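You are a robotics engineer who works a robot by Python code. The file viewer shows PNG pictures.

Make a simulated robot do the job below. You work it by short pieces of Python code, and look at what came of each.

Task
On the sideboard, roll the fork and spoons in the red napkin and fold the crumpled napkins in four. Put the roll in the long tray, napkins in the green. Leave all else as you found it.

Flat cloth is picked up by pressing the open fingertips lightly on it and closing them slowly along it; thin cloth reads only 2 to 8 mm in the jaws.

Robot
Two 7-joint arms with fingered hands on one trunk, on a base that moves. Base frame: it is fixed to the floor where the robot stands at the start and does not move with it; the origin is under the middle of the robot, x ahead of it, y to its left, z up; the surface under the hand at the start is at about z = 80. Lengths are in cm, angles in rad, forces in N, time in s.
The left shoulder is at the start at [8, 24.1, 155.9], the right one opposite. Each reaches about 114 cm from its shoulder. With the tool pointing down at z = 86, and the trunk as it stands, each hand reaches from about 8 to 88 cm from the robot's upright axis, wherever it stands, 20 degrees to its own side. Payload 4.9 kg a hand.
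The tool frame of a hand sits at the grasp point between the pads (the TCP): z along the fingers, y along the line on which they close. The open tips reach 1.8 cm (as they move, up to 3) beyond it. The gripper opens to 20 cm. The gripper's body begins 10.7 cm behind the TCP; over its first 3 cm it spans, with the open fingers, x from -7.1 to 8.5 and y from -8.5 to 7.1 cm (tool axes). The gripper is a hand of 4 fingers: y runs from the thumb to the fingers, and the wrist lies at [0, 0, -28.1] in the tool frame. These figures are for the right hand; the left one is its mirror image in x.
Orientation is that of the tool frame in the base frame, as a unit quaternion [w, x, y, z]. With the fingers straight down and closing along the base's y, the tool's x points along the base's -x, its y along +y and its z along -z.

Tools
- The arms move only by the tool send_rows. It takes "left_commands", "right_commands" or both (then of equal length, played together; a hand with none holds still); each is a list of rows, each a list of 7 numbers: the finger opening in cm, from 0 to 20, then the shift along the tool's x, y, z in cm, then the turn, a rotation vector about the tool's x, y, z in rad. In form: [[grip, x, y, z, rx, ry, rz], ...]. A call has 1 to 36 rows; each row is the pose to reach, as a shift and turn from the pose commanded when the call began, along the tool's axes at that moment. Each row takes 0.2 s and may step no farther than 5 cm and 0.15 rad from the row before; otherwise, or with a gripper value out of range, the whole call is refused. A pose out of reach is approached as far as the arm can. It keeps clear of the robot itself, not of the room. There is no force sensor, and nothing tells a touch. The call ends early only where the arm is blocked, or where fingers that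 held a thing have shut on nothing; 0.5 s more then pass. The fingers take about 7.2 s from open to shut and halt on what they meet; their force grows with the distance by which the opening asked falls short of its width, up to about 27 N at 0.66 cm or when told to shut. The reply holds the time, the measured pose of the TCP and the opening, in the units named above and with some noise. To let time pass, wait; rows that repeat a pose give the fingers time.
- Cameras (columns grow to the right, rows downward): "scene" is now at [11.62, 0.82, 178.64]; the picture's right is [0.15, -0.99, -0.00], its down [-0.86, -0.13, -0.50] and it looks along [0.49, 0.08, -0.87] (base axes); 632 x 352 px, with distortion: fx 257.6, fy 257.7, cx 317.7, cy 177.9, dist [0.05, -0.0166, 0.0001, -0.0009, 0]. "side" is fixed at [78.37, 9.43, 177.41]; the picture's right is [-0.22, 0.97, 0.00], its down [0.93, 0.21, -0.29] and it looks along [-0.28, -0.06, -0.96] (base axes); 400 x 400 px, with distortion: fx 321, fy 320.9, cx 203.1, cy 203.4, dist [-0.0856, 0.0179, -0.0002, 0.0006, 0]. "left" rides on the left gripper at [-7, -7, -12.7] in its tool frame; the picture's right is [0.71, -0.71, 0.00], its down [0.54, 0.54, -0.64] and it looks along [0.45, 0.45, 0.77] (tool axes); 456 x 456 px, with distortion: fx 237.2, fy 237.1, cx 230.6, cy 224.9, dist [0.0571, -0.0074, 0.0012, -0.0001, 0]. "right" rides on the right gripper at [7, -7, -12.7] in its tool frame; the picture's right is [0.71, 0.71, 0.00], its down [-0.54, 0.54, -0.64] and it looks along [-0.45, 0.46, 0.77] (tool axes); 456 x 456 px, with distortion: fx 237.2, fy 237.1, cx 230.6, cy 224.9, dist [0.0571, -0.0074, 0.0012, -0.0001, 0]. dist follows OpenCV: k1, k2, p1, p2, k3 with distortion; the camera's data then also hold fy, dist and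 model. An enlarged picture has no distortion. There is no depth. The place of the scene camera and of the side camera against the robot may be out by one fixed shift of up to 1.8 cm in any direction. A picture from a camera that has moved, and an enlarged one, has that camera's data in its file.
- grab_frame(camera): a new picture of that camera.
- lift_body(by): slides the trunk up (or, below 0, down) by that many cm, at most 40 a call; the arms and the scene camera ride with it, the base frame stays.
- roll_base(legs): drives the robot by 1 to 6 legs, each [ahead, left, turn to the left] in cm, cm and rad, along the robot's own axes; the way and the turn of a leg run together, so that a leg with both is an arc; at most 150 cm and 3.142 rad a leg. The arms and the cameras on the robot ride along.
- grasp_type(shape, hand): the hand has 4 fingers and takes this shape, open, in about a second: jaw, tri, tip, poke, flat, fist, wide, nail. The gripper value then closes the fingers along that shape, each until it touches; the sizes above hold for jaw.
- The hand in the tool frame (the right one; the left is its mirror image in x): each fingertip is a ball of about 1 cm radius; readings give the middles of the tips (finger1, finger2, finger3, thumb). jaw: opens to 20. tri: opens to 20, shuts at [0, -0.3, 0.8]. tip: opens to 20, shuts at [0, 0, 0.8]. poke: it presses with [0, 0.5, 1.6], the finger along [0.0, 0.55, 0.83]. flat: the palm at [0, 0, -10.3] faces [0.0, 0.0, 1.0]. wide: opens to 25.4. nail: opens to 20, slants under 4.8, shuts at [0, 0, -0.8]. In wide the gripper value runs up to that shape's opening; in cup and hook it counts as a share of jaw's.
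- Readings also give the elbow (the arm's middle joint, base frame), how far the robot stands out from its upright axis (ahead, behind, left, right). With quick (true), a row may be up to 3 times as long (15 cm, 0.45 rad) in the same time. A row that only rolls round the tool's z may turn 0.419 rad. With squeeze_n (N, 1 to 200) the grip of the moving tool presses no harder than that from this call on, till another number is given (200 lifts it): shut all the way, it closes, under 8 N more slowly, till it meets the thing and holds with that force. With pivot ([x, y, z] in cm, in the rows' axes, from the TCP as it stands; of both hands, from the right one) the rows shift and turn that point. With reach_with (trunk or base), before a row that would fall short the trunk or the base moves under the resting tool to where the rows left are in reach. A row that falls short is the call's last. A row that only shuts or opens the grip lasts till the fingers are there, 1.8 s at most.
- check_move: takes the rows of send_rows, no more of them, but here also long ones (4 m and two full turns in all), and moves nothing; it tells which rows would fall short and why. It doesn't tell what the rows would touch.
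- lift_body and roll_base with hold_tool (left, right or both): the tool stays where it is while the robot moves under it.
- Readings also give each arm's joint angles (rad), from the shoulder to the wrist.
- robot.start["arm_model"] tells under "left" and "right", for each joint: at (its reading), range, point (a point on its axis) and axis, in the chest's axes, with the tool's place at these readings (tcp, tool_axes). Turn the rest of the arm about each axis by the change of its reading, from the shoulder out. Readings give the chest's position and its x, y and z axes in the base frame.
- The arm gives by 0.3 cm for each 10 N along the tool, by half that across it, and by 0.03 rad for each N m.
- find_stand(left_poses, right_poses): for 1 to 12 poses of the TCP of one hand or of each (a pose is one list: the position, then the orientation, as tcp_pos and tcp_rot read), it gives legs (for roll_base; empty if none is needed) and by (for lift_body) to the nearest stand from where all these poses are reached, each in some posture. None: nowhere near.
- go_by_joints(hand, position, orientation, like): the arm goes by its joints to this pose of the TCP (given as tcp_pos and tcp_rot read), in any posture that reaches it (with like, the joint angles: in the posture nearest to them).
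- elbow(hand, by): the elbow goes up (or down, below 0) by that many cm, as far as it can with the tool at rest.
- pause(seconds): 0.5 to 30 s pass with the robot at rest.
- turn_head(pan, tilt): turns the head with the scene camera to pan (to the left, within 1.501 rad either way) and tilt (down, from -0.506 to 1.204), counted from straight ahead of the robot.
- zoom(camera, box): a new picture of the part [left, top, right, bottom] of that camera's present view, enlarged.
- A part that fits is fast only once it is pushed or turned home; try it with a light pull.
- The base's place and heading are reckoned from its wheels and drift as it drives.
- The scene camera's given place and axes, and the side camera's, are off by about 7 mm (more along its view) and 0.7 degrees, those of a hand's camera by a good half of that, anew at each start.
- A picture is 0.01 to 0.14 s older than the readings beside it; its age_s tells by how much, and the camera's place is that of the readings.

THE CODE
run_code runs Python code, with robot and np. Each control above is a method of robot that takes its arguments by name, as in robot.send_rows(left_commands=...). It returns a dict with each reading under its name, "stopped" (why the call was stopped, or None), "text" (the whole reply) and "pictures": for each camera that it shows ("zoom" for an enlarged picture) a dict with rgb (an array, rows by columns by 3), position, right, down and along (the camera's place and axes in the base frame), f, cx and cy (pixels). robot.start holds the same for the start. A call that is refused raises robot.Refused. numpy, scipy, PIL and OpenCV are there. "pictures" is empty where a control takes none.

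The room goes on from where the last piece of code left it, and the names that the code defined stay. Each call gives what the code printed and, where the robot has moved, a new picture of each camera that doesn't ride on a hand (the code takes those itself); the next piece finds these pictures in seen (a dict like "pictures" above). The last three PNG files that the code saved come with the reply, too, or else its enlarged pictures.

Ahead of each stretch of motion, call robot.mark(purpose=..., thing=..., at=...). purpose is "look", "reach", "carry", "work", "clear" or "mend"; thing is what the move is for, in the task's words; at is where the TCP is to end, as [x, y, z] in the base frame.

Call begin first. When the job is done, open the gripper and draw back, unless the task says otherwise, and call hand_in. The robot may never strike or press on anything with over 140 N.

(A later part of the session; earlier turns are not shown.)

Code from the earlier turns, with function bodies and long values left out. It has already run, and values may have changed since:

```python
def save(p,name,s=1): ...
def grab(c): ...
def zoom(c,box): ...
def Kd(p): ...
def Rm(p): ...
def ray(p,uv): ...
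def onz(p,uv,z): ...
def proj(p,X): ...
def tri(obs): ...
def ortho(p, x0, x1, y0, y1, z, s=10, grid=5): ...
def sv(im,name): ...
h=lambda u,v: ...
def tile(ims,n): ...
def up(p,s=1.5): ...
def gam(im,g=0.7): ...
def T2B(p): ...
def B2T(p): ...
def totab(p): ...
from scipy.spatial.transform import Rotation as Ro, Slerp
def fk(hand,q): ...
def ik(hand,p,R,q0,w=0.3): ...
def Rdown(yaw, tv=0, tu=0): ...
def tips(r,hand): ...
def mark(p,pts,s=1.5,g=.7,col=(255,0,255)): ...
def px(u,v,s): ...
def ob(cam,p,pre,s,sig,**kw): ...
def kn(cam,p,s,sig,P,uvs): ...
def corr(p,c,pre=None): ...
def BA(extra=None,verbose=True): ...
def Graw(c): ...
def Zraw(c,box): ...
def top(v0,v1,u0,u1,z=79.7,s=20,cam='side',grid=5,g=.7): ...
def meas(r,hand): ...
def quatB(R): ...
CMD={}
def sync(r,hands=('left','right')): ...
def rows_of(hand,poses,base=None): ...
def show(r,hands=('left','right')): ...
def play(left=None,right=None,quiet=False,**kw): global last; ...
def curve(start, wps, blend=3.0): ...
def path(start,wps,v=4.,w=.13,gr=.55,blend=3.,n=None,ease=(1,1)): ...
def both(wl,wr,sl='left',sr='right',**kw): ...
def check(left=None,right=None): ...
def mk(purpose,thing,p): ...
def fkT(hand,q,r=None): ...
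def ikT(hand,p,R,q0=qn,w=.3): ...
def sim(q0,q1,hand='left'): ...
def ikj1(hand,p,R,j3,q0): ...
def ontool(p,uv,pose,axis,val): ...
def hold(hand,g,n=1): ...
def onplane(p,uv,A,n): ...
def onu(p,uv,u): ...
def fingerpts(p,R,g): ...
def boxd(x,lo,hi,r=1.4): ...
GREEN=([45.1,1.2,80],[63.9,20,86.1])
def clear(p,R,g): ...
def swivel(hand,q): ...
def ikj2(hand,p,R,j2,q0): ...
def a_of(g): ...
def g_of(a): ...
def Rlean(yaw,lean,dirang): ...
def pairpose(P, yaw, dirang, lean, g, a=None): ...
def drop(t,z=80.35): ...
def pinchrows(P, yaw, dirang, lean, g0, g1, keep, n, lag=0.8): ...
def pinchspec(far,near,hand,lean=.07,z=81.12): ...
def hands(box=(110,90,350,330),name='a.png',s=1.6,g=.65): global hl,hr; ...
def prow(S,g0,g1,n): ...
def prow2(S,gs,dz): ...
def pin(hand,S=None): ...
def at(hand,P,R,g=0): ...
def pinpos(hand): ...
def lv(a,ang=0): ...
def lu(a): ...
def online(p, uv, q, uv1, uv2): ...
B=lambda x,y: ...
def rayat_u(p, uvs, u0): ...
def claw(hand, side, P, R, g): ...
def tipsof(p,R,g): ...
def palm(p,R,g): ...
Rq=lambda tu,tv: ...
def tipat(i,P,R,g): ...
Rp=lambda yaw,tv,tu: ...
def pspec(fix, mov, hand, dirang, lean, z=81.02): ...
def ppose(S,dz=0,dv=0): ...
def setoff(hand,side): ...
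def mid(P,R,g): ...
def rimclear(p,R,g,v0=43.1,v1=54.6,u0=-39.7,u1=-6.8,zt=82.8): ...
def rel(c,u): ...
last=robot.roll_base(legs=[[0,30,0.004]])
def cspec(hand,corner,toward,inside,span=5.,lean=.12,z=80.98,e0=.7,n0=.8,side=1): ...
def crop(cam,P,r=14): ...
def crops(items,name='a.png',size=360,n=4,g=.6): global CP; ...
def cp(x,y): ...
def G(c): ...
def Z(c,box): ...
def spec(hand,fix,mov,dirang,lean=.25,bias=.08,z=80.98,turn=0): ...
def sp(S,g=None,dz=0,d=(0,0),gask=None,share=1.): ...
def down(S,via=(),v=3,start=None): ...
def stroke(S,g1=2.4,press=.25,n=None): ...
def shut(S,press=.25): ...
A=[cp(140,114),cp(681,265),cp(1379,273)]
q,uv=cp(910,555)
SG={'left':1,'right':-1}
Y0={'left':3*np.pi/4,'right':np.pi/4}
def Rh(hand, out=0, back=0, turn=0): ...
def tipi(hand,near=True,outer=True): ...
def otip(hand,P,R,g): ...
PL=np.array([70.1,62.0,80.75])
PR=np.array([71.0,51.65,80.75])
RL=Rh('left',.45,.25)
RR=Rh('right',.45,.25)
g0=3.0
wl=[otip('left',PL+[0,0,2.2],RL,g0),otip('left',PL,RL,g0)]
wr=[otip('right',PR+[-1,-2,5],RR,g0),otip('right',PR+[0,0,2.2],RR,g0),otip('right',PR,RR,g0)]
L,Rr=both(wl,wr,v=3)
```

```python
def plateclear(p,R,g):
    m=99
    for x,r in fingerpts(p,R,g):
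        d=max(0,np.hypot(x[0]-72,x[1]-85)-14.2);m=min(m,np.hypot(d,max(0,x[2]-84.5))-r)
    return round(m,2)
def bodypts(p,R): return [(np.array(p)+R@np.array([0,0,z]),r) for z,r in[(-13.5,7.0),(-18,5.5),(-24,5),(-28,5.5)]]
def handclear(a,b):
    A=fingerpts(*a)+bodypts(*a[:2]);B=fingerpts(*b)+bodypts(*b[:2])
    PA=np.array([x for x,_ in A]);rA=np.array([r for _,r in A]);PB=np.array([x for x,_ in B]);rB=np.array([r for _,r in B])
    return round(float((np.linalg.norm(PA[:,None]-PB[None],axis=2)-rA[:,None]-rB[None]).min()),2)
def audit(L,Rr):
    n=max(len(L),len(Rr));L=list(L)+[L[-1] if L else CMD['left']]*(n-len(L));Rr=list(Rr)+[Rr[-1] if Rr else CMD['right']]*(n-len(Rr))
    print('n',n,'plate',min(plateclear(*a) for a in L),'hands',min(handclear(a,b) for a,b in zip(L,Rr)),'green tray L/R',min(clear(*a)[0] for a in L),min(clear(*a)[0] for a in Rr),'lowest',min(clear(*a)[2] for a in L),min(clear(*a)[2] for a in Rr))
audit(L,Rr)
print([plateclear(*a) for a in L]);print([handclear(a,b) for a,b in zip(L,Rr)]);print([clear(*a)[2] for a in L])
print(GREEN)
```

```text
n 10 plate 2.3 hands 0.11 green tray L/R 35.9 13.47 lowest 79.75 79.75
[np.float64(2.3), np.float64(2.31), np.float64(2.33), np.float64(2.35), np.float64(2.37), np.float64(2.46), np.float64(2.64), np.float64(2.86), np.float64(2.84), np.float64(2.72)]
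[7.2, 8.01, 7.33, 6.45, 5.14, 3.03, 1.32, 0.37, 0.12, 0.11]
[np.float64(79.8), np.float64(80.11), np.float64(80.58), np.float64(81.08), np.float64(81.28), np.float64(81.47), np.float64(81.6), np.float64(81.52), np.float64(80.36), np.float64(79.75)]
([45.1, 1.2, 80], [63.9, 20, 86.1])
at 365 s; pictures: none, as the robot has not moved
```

```python
RL=Rh('left',.5,.25);RR=Rh('right',.5,.25);gL=3.1;gR=2.0
p0,R0,_=CMD['left']
wl=[(p0+[0,0,1.2],R0,gL),otip('left',PL+[0,0,1.8],RL,gL),otip('left',PL+[0,0,.5],RL,gL),otip('left',PL,RL,gL)]
wr=[otip('right',PR+[-1,-2,5],RR,gR),otip('right',PR+[0,0,1.8],RR,gR),otip('right',PR+[0,0,.5],RR,gR),otip('right',PR,RR,gR)]
L,Rr=both(wl,wr,v=[3.5,2.5,1.2,.4],blend=1.)
audit(L,Rr)
mk('reach','white napkin: press its near corners',wl[-1][0])
play(L,Rr)
print(tips(last,'left').round(2));print(tips(last,'right').round(2))
hands((100,80,360,340),'a.png',1.6)
```

```text
n 13 plate 2.24 hands 1.09 green tray L/R 35.77 13.4 lowest 79.75 79.75
left t 368.1 pos [71.42 60.83 82.83] err [-0.04  0.03  0.12] rerr [-0.002  0.     0.002] grip 3.04 q [1.203, 0.866, -1.717, 1.595, 1.243, -1.052, -2.066] elb [ 27.  90. 114.]
right t 368.1 pos [71.97 52.37 82.52] err [-0.06 -0.14  0.08] rerr [-0.002  0.006 -0.001] grip 1.91 q [0.36, 0.976, -1.73, 1.435, 0.955, -0.812, -1.21] elb [ 48.   3. 118.]
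[[70.27 61.94 81.02]
 [69.7  58.85 82.53]
 [73.1  58.91 83.41]
 [73.57 61.97 81.78]]
[[71.04 51.61 81.07]
 [70.73 53.91 82.17]
 [73.28 53.94 82.79]
 [73.56 51.61 81.61]]
at 368 s; pictures: scene, side, a.png
```

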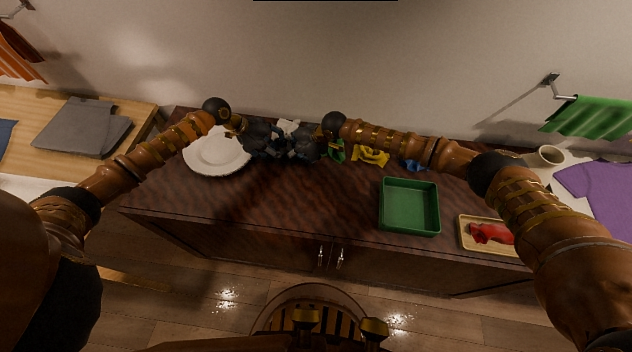

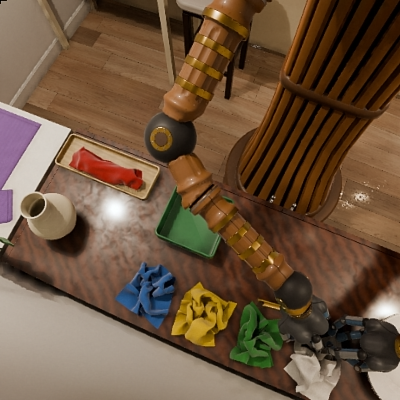

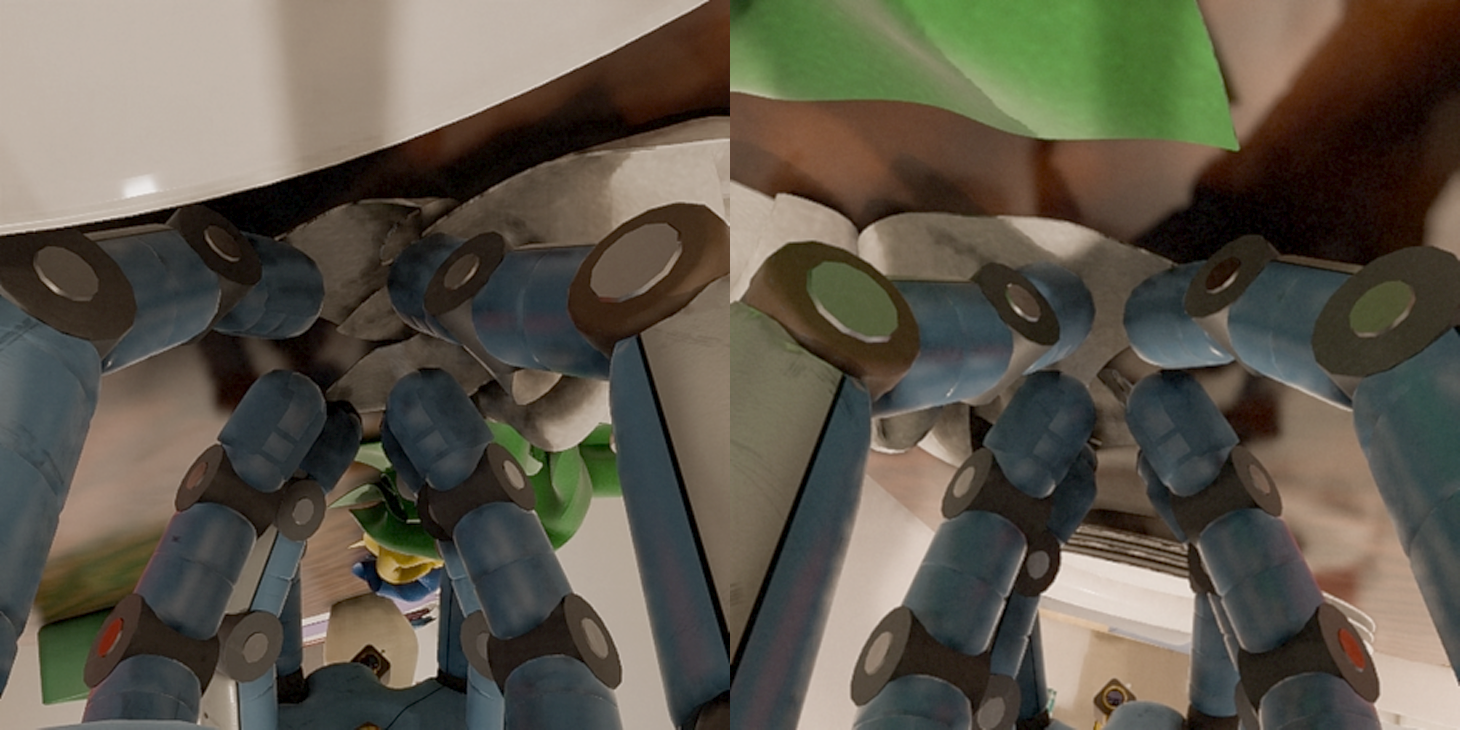

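```python
PL1=np.array([57.,62.0,80.65]);PR1=np.array([57.,49.5,80.65])
RL1=Rh('left',.45,.25);RR1=Rh('right',.45,.25)
wl=[otip('left',PL+[-1,0,-.1],RL,gL),otip('left',PL1,RL1,gL)]
wr=[otip('right',PR+[-1,0,-.1],RR,gR),otip('right',PR1,RR1,gR)]
L,Rr=both(wl,wr,v=[.7,1.5],blend=.5)
audit(L,Rr)
mk('work','white napkin: draw it forward by its corners',wl[-1][0])
play(L,Rr)
print(tips(last,'left').round(2));print(tips(last,'right').round(2))
hands((100,80,360,340),'a.png',1.6)
sv(top(38,92,15,75,z=80.5,s=14),'b.png')
```

```text
n 13 plate 2.15 hands 1.09 green tray L/R 36.8 21.26 lowest 79.65 79.65
left t 371.2 pos [58.39 60.75 82.85] err [0.02 0.02 0.3 ] rerr [-0.003 -0.003 -0.   ] grip 3.04 q [1.539, 0.874, -2.0, 1.946, 1.051, -1.065, -1.913] elb [ 16.  93. 113.]
right t 371.2 pos [58.11 50.26 82.59] err [ 0.07 -0.16  0.3 ] rerr [ 0.    -0.002  0.005] grip 1.95 q [0.548, 0.881, -1.895, 1.815, 0.635, -1.002, -0.93] elb [ 43.  -2. 114.]
[[57.06 62.08 80.97]
 [56.7  58.77 82.45]
 [60.09 58.82 83.34]
 [60.54 61.96 81.86]]
[[57.1  49.39 80.97]
 [56.89 51.79 82.16]
 [59.43 51.83 82.79]
 [59.84 49.35 81.68]]
at 371 s; pictures: scene, side, a.png, b.png
```

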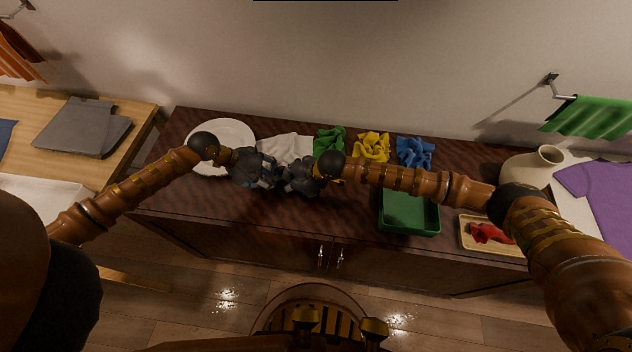

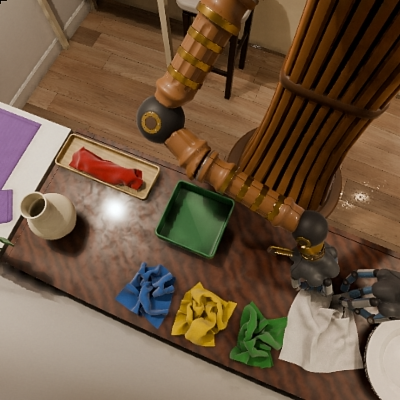

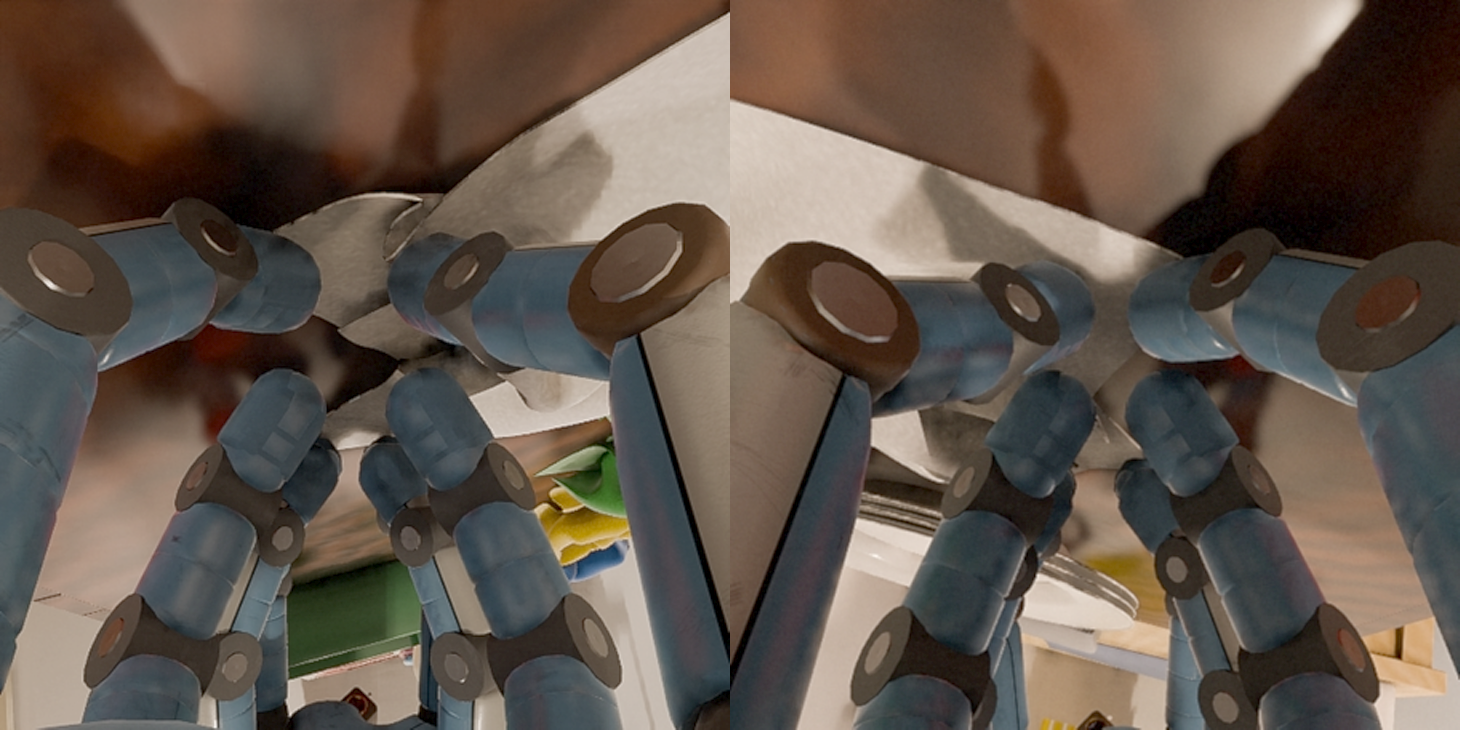

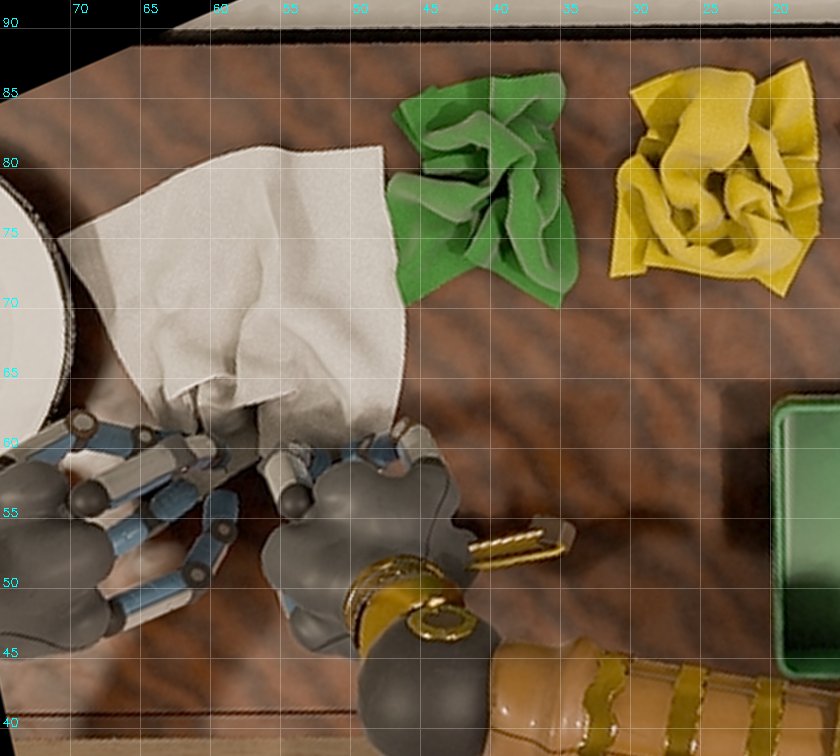

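```python
PL2=np.array([43.6,66.0,80.7]);PR2=np.array([43.6,42.8,80.7])
RL2=Rh('left',.3,.2);RR2=Rh('right',.3,.2)
wl=[otip('left',[49.5,66,80.7],Rh('left',.38,.22),gL),otip('left',PL2,RL2,gL)]
wr=[otip('right',[49,46,80.7],Rh('right',.38,.22),gR),otip('right',PR2,RR2,gR)]
L,Rr=both(wl,wr,v=1.5,blend=3)
audit(L,Rr)
mk('work','white napkin: spread it flat',wl[-1][0])
play(L,Rr)
print(tips(last,'left').round(2));print(tips(last,'right').round(2))
hands((60,40,400,380),'a.png',1.6)
sv(top(36,80,25,80,z=80.2,s=16),'b.png')
```

```text
n 12 plate 4.54 hands 2.91 green tray L/R 36.95 16.38 lowest 79.65 79.65
left t 374.2 pos [45.16 64.55 82.69] err [0.05 0.04 0.36] rerr [ 0.001 -0.005 -0.004] grip 3.04 q [1.674, 1.127, -2.306, 2.218, 0.833, -0.991, -1.614] elb [ 10.  99. 121.]
right t 374.2 pos [44.8  43.7  82.47] err [ 0.05 -0.22  0.33] rerr [0.    0.005 0.001] grip 1.99 q [0.693, 0.864, -2.117, 2.108, 0.492, -1.274, -0.721] elb [ 39.  -6. 112.]
[[43.69 66.1  81.1 ]
 [43.5  62.6  82.08]
 [46.93 62.64 82.81]
 [47.22 65.98 81.8 ]]
[[43.66 42.53 81.01]
 [43.6  45.19 81.88]
 [46.18 45.23 82.37]
 [46.44 42.59 81.61]]
at 374 s; pictures: scene, side, a.png, b.png
```

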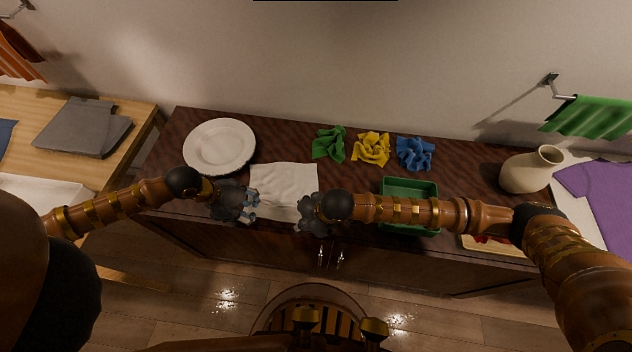

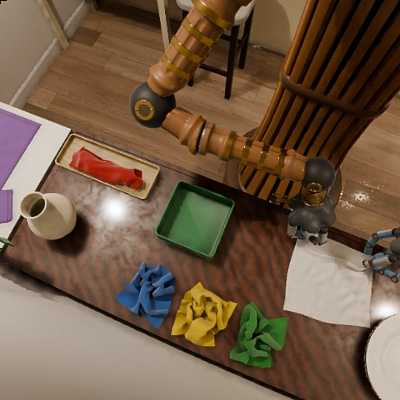

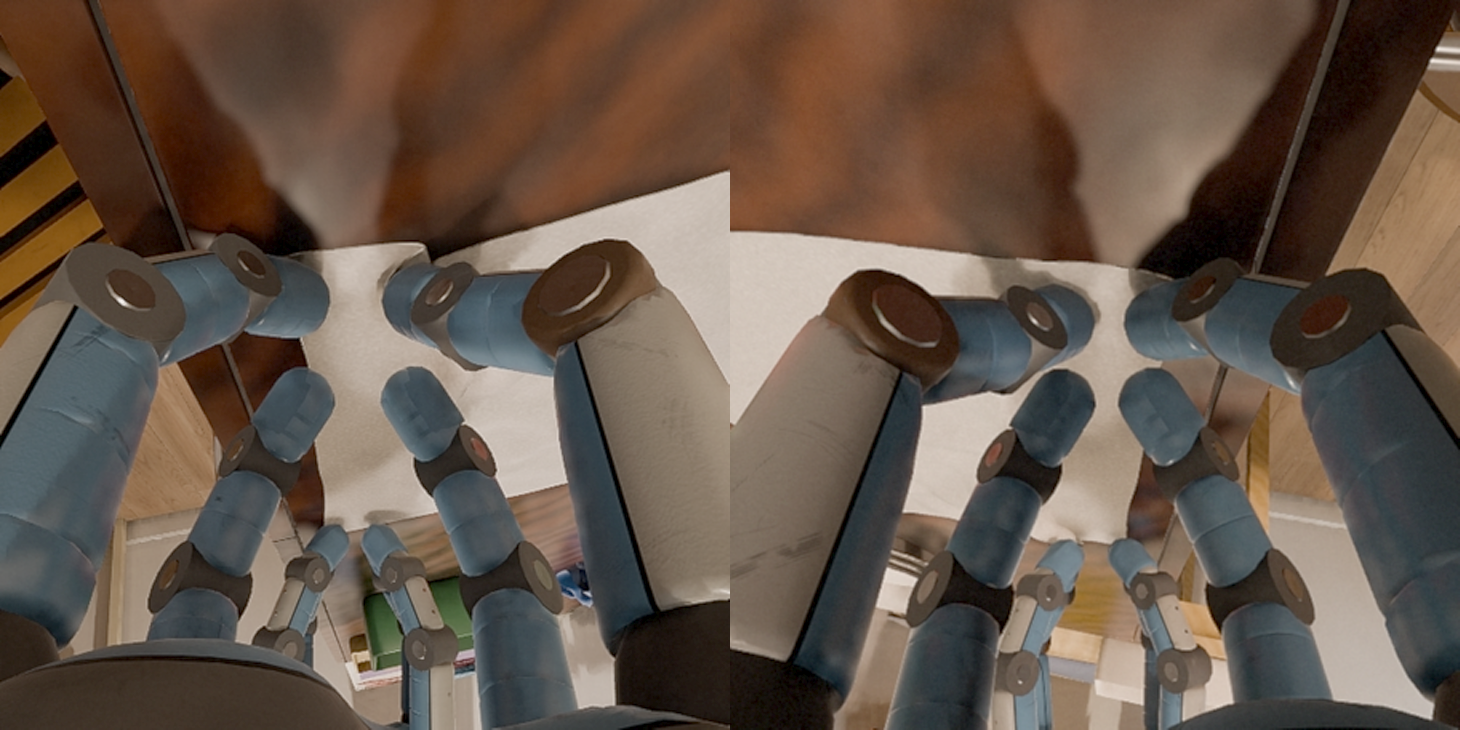

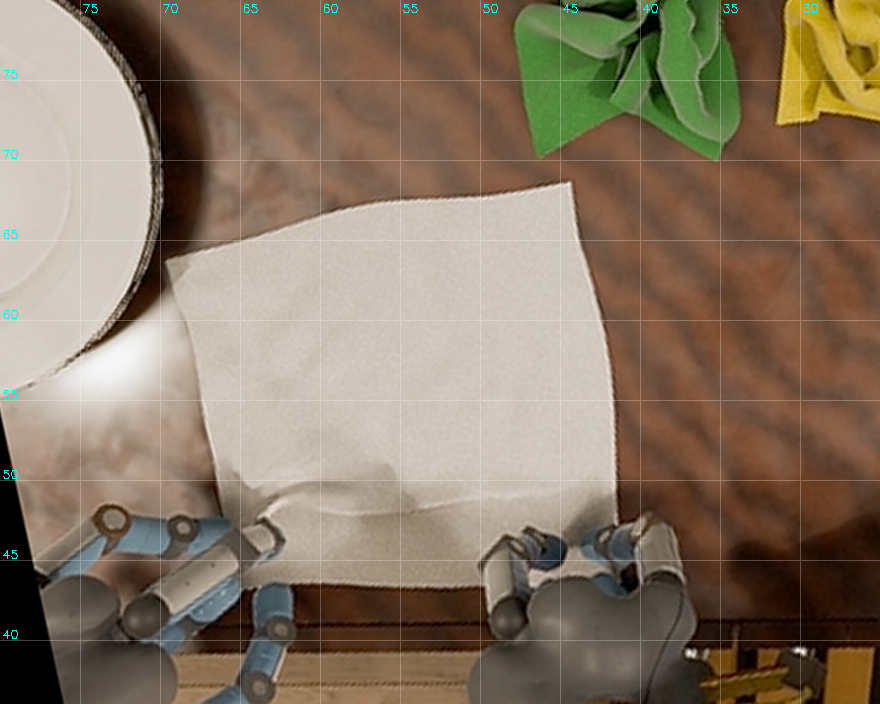

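```python
wl=[otip('left',[43.3,66.1,80.7],Rh('left',.25,.5),gL),otip('left',[41.9,66.3,80.75],Rh('left',.2,.65),gL)]
L=path('left',wl,v=1.2,blend=1)
audit(L,[])
mk('work','white napkin: draw out the last pleat',wl[-1][0])
play(L)
print(tips(last,'left').round(2))
hands((60,40,400,380),'a.png',1.6)
sv(top(36,80,25,80,z=80.2,s=16),'b.png')
```

```text
n 6 plate 11.43 hands 11.0 green tray L/R 39.58 16.38 lowest 79.68 79.7
left t 375.4 pos [43.86 64.56 83.05] err [ 1.21 -0.14  0.3 ] rerr [-0.027  0.105 -0.022] grip 3.08 q [1.859, 1.147, -2.557, 2.314, 0.227, -0.764, -1.412] elb [  2.  98. 121.]
[[42.97 66.12 81.04]
 [42.57 62.62 81.81]
 [45.55 62.66 83.65]
 [46.05 66.06 82.98]]
at 375 s; pictures: scene, side, a.png, b.png
```

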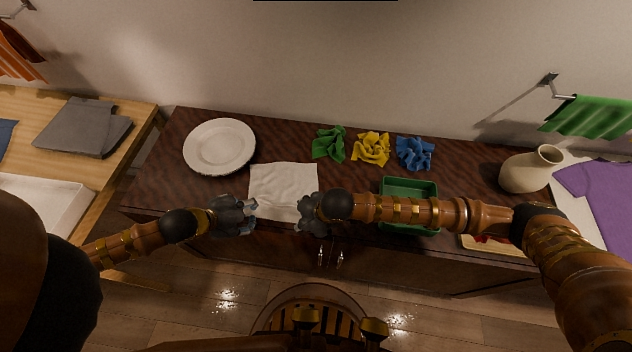

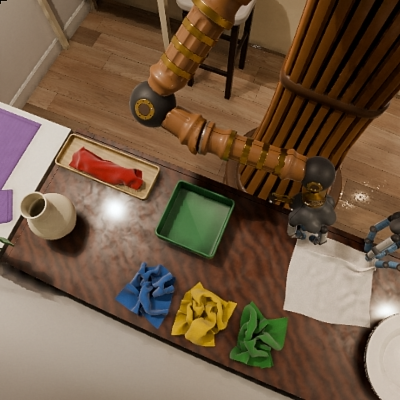

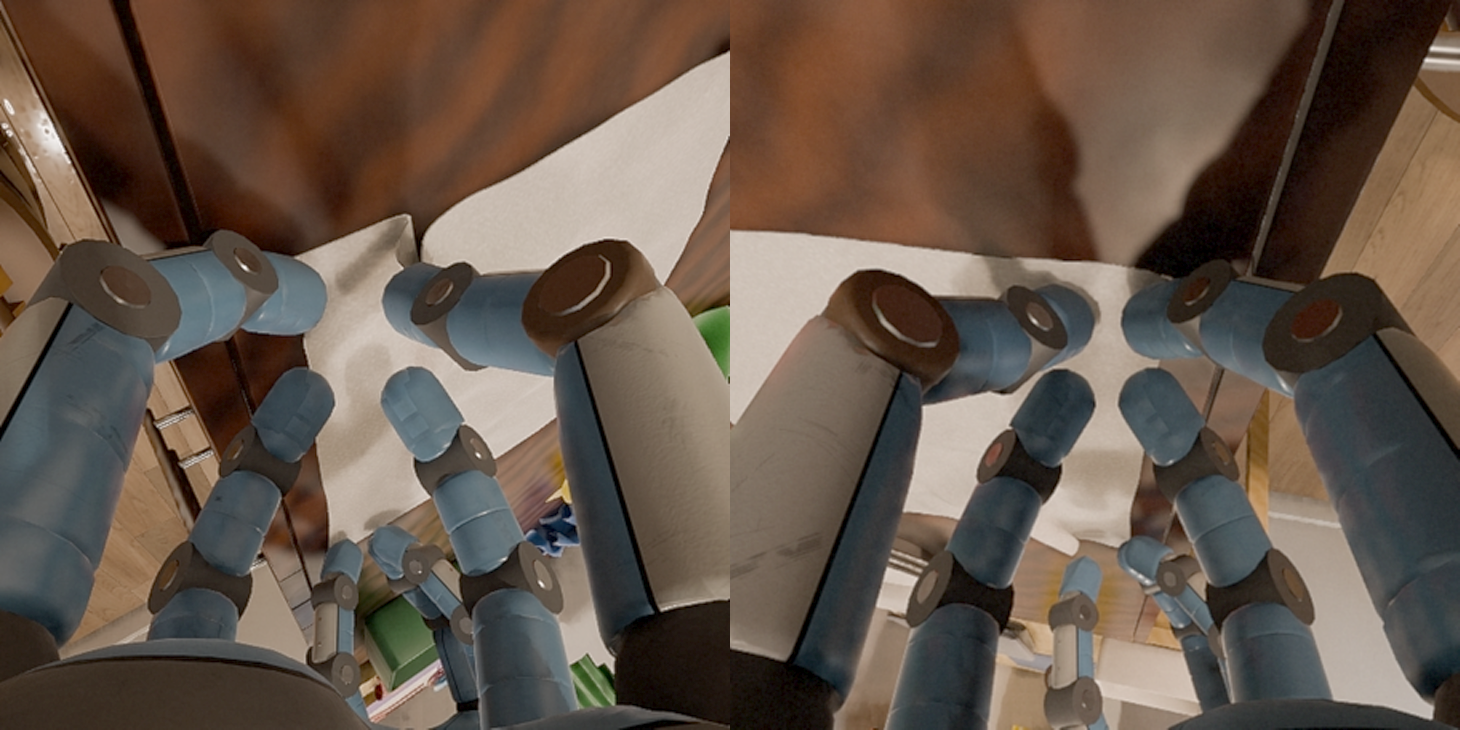

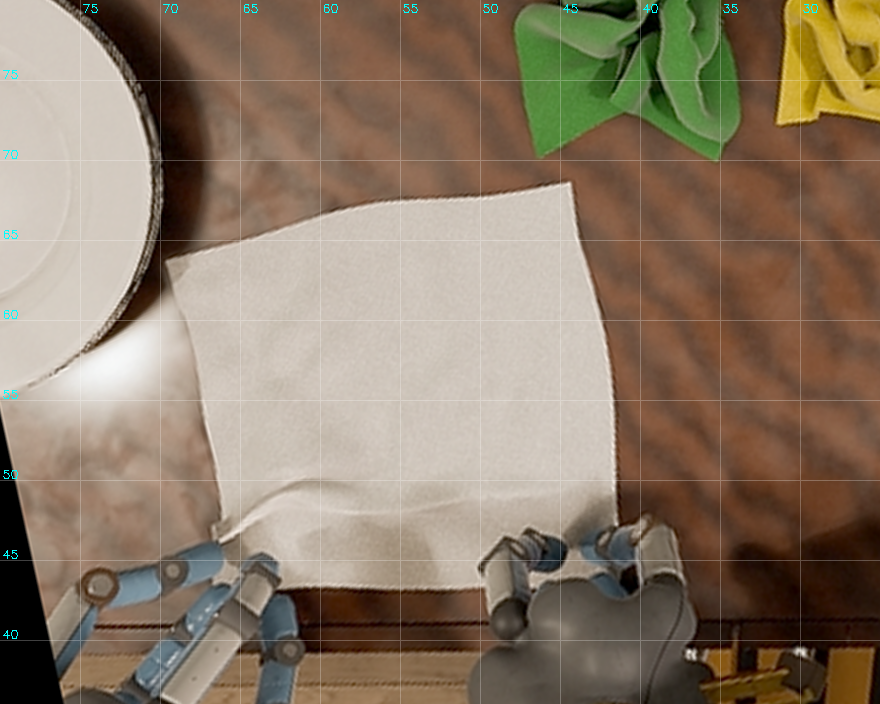

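```python
sync(last,['left']);CMD['left'][0]=CMD['left'][0]+[0,0,-.3]
Pc=np.array([43.0,66.1,80.72])
wl=[otip('left',Pc,Rh('left',.22,.35,-.1),8.4),otip('left',Pc,Rh('left',.2,0,-.12),8.8)]
L=path('left',wl,v=1.2,w=.1,blend=.5)
print(tipsof(*wl[-1]))
audit(L,[]);check(L)
mk('work','white napkin: smooth out the last pleat',wl[-1][0])
play(L)
print(tips(last,'left').round(2))
hands((60,40,400,380),'a.png',1.6)
```

```text
[[49.7 57.8 82.2]
 [42.1 58.7 82.2]
 [43.  66.1 80.7]
 [50.6 65.2 80.7]]
n 16 plate 9.65 hands 6.96 green tray L/R 34.96 16.38 lowest 79.61 79.7
every row is in reach
left fingertips at the last pose, as now bent (base frame): [[54.9, 55.5, 81.1], [53.9, 52.1, 81.8], [57.3, 51.1, 81.8], [58.3, 54.5, 81.1]]
left t 379.1 pos [46.55 62.14 82.74] err [0.19 0.05 0.48] rerr [0.013 0.003 0.001] grip 8.78 q [1.169, 1.382, -2.323, 2.138, 1.058, -0.925, -1.344] elb [ 31.  99. 132.]
[[42.9  66.42 81.18]
 [42.32 58.82 82.7 ]
 [49.75 57.88 82.65]
 [50.73 65.35 81.27]]
at 379 s; pictures: scene, side, a.png
```

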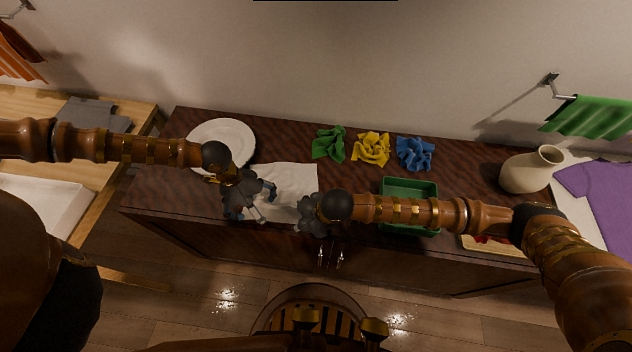

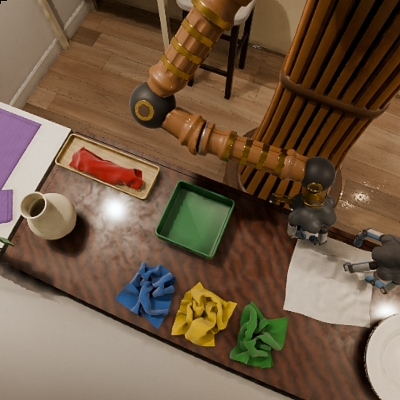

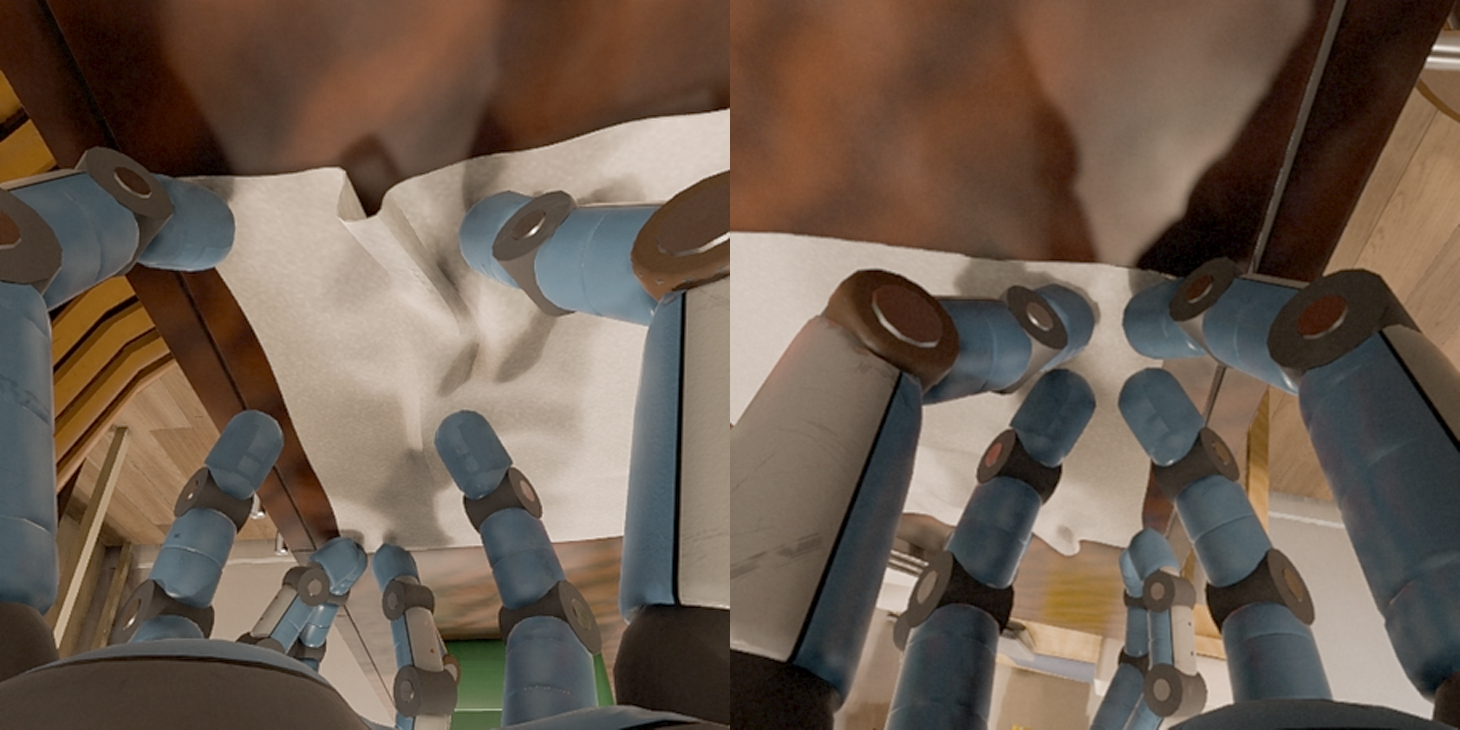

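```python
CMD['left'][0]=CMD['left'][0]+[0.1,0,.3]   # the arm took its measured place as the aim when it fell short
Pc=np.array([43.05,66.1,80.72]);Rs=Rh('left',.18,-.01,-.1)
wl=[otip('left',Pc,Rs,8.9),otip('left',Pc,Rs,13.2)]
L=path('left',wl,v=[.3,1],w=.1,gr=.5,blend=.2)
audit(L,[])
play(L)
print(tips(last,'left').round(2))
hands((40,40,420,420),'a.png',1.6)
sv(top(36,80,25,80,z=80.2,s=16),'b.png')
```

```text
n 12 plate 8.58 hands 4.89 green tray L/R 31.74 16.38 lowest 79.61 79.7
left t 382.2 pos [48.14 60.83 82.55] err [0.24 0.39 0.13] rerr [ 0.019 -0.025  0.005] grip 10.45 q [1.129, 1.356, -2.297, 2.126, 1.012, -0.969, -1.267] elb [ 32.  98. 131.]
[[44.55 65.01 81.15]
 [44.01 57.35 82.5 ]
 [51.56 56.7  82.65]
 [53.29 64.82 81.16]]
at 382 s; pictures: scene, side, a.png, b.png
```

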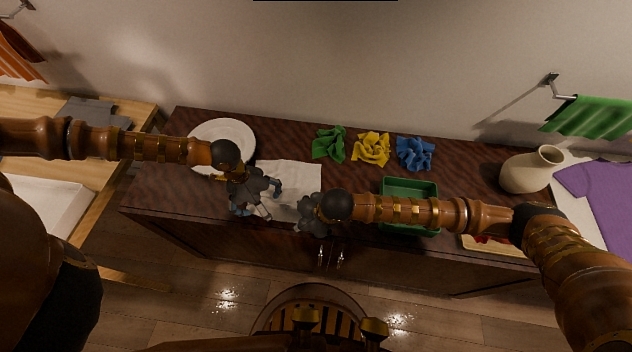

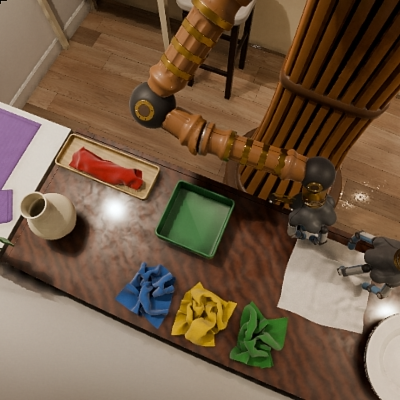

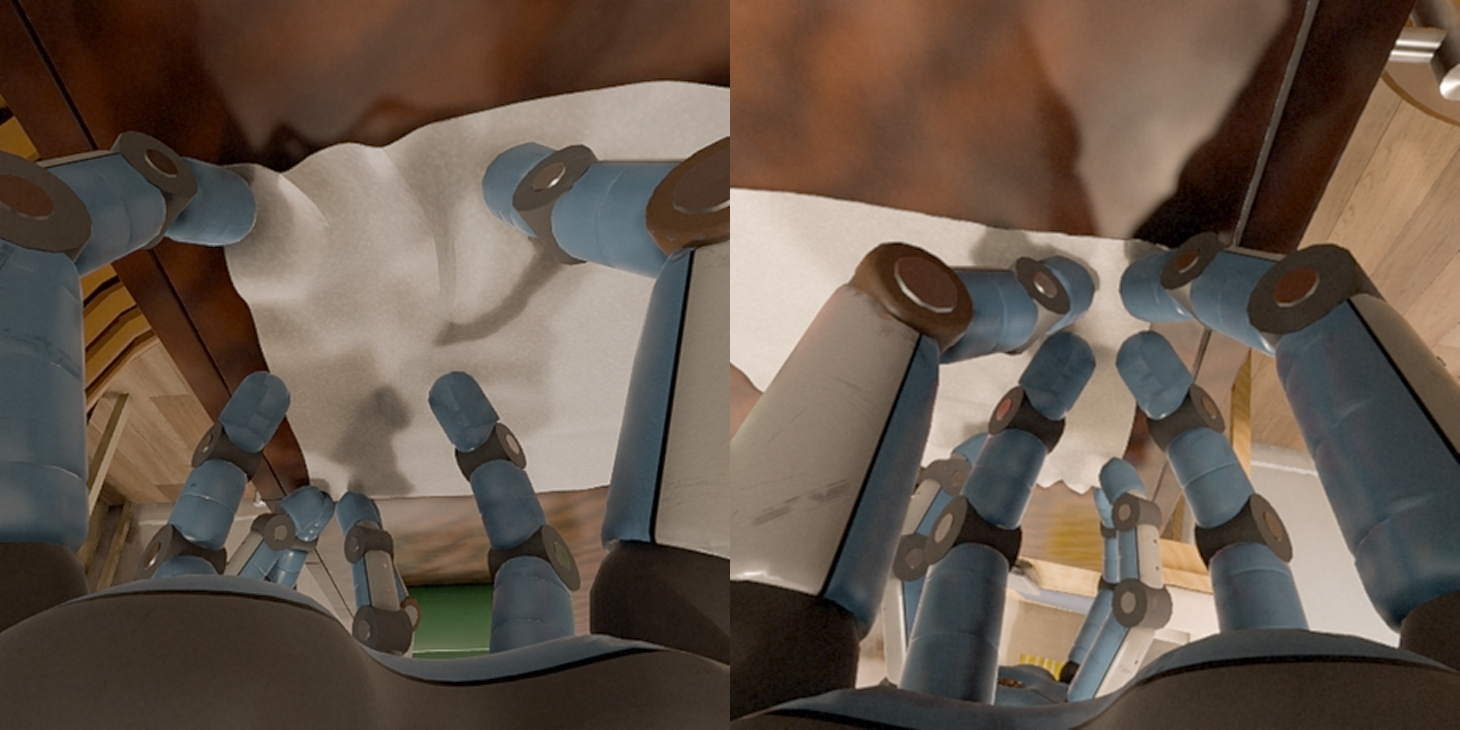

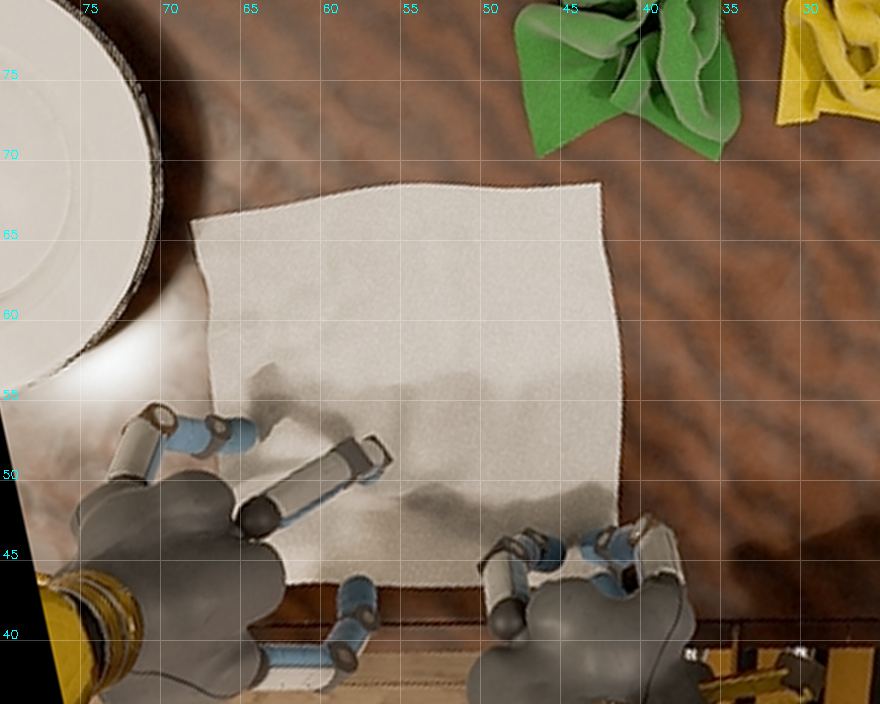

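```python
r=robot.grab_frame(camera='left');print(r['text'])
print(last['text'])
```

```text
taken
time_s: 382.2
left_tcp_pos: [57.69, 51.87, 82.55]
left_tcp_rot: [0.075, 0.863, -0.5, 0.027]
left_grip_width: 10.45
left_shape: jaw
left_fingertips: [[-5.64, 0.01, 0.73], [0.02, 5.37, 0.61], [5.34, -0.03, 0.55], [0.07, -6.62, 0.73]]
left_joint angles: [1.129, 1.356, -2.297, 2.126, 1.012, -0.969, -1.267]
left_elbow: [48.3, 91.0, 130.7]
right_tcp_pos: [51.43, 35.57, 82.54]
right_tcp_rot: [0.152, -0.313, 0.933, 0.089]
right_grip_width: 1.91
right_shape: jaw
right_fingertips: [[1.99, 0.03, 0.83], [-0.03, 1.85, 0.77], [-1.9, 0.01, 0.8], [-0.03, -2.01, 0.78]]
right_joint angles: [0.691, 0.864, -2.115, 2.112, 0.494, -1.279, -0.719]
right_elbow: [37.7, -12.6, 112.3]
left joints allow a turn about the tool's z of: [1.92, -5.061]
trunk travel left (down, up): [-44.8, 39.2]
robot x, y, heading: [9.41, 34.48, -0.154]
stands out: [54.0, 30.0, 70.0, 49.0]
chest position: [9.97, 34.78, 142.96]
chest axes: [[0.9872, -0.1598, -0.0026], [0.1597, 0.9872, -0.0011], [0.0027, 0.0006, 1.0]]
head pan, tilt: [0.148, 1.045]
at 382 s; pictures: none, as the robot has not moved
```

```python
p0,R0,_=CMD['left'];g=10.45;CMD['left'][2]=g
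cur=tipsof(p0,R0,g)[tipi('left')];print(cur)
wl=[otip('left',[cur[0],cur[1],80.7],Rh('left',.2,.13,-.1),g),otip('left',[42.4,66.0,80.7],Rh('left',.2,.16,-.08),g)]
L=path('left',wl,v=1.,w=.08,blend=.3)
audit(L,[]);check(L)
play(L)
print(tips(last,'left').round(2))
hands((40,40,420,420),'a.png',1.6)
sv(top(36,80,25,80,z=80.2,s=16),'b.png')
```

```text
[43.9 65.1 80.9]
n 6 plate 9.37 hands 5.81 green tray L/R 32.81 16.38 lowest 79.64 79.7
every row is in reach
left fingertips at the last pose, as now bent (base frame): [[53.1, 57.5, 80.6], [51.1, 50.1, 82.2], [58.5, 48.3, 83.4], [61.5, 56.0, 81.8]]
left t 384.2 pos [46.14 61.53 83.23] err [ 0.   -0.01  0.19] rerr [ 0.009  0.005 -0.003] grip 10.41 q [1.281, 1.337, -2.363, 2.234, 0.773, -0.918, -1.216] elb [ 26. 100. 130.]
[[42.65 65.69 81.08]
 [41.48 57.52 82.59]
 [50.09 56.66 83.93]
 [51.21 65.32 82.4 ]]
at 384 s; pictures: scene, side, a.png, b.png
```

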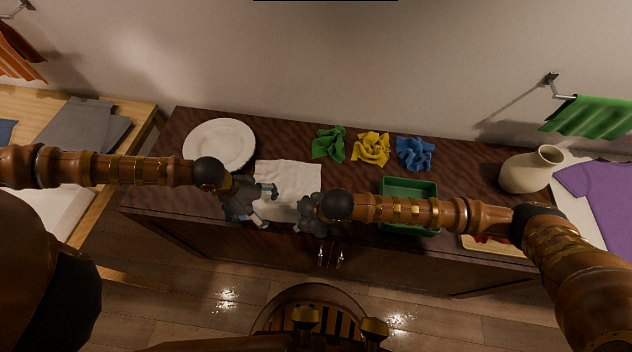

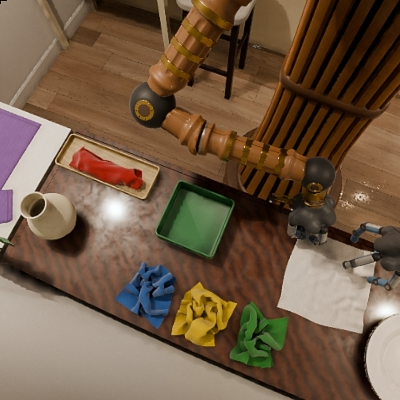

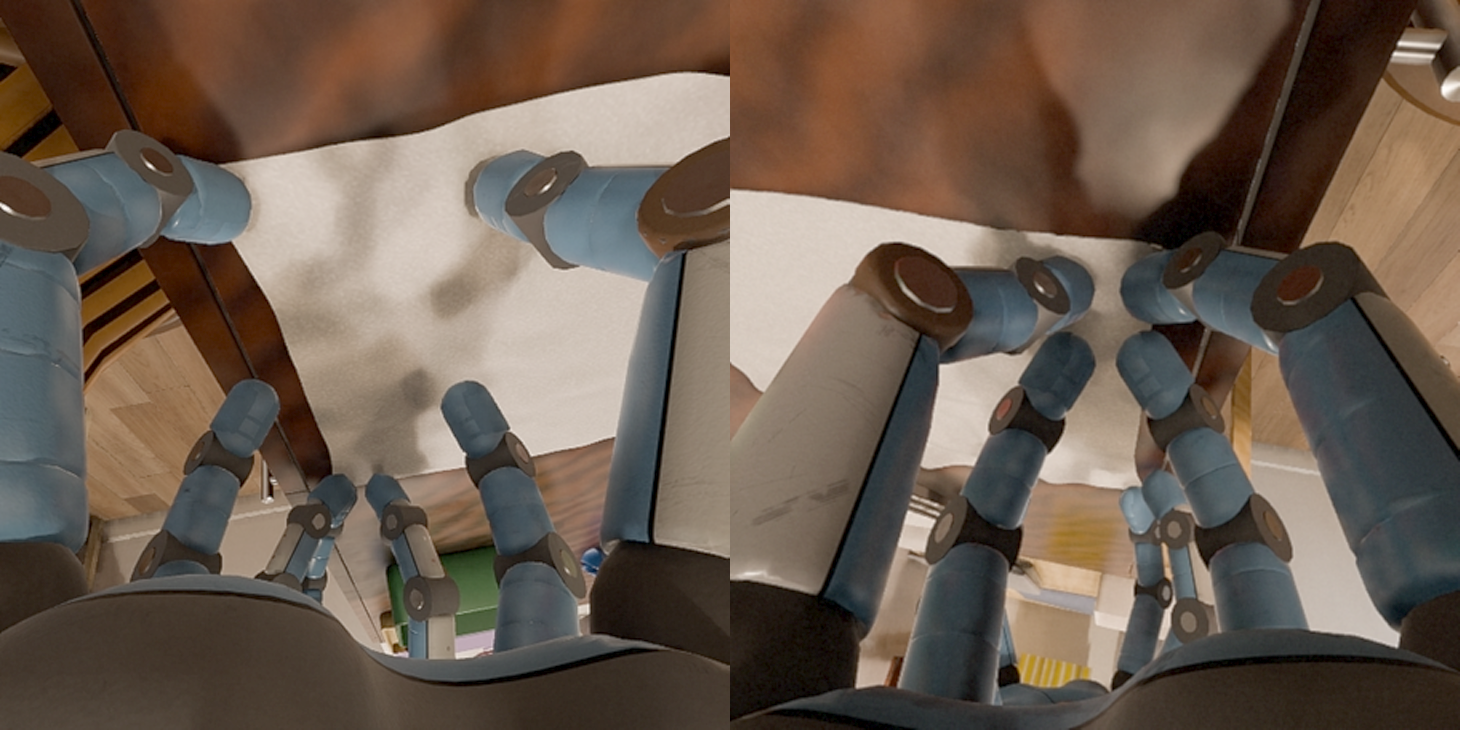

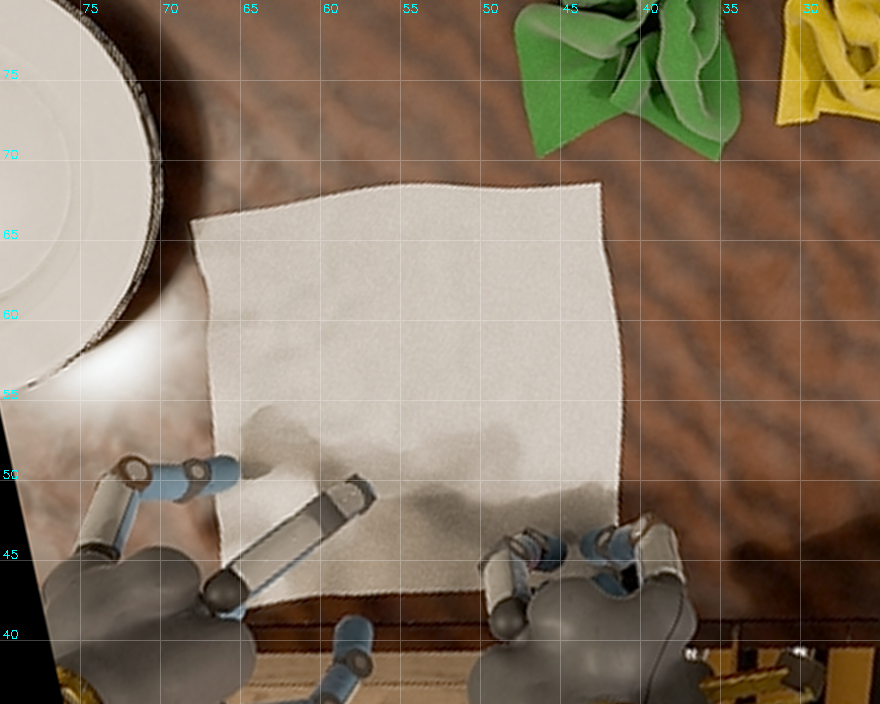

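```python
def midspecs(ML,MR,ins=1.3,span=7.,lean=.16,z=80.87):
    ML=np.array(ML,float);MR=np.array(MR,float);d=(ML-MR)/np.linalg.norm(ML-MR);t=np.arctan2(d[1],d[0])-np.pi/2
    out=[]
    for h,M in(('left',ML-ins*d),('right',MR+ins*d)):
        out.append(dict(hand=h,P=np.r_[M,z],yaw=Y0[h]+t,dirang=SG[h]*np.pi/2+t,lean=lean,g=g_of(span/2),keep=np.zeros(3),Rt=np.eye(3)))
    return out
SL,SR=midspecs((53.9,66.8),(55.65,41.2))
def rise(hand,dz=1.5,g=None): p,R,g0=CMD[hand];return (p+[0,0,dz],R,g0 if g is None else g)
wl=[rise('left',1.8),sp(SL,dz=2.0),sp(SL,dz=.8)]
wr=[rise('right',1.8,3.),sp(SR,dz=2.0),sp(SR,dz=.8)]
L,Rr=both(wl,wr,v=[1.5,3,1.],blend=1.)
audit(L,Rr);check(L,Rr)
mk('reach','white napkin: middles of its side edges',sp(SL)[0])
play(L,Rr)
print(tips(last,'left').round(2));print(tips(last,'right').round(2))
hands((40,40,420,420),'a.png',1.6)
sv(top(36,80,25,80,z=80.2,s=16),'b.png')
```

```text
n 14 plate 4.85 hands 3.35 green tray L/R 34.08 16.39 lowest 79.85 79.92
every row is in reach
left fingertips at the last pose, as now bent (base frame): [[60.1, 56.6, 81.3], [59.1, 48.3, 82.6], [67.8, 47.4, 82.7], [68.7, 56.1, 81.2]]
right fingertips at the last pose, as now bent (base frame): [[60.7, 34.5, 82.0], [61.0, 37.2, 82.5], [63.7, 37.0, 82.5], [63.5, 34.2, 82.0]]
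left t 387.3 pos [54.1  62.26 82.79] err [-0.12  0.07 -0.23] rerr [-0.001 -0.004 -0.001] grip 7.8 q [1.103, 1.349, -2.217, 2.009, 1.117, -0.969, -1.229] elb [ 33.  97. 131.]
right t 387.3 pos [55.32 45.64 83.07] err [-0.01 -0.18  0.05] rerr [0.001 0.005 0.006] grip 7.84 q [0.428, 0.956, -1.794, 1.754, 0.963, -1.339, -1.007] elb [ 46.   1. 116.]
[[50.47 65.34 81.4 ]
 [50.87 58.5  82.51]
 [57.79 58.95 82.57]
 [57.3  65.76 81.5 ]]
[[52.04 42.01 81.7 ]
 [51.63 48.94 82.85]
 [58.41 49.45 82.74]
 [59.06 42.62 81.68]]
at 387 s; pictures: scene, side, a.png, b.png
```

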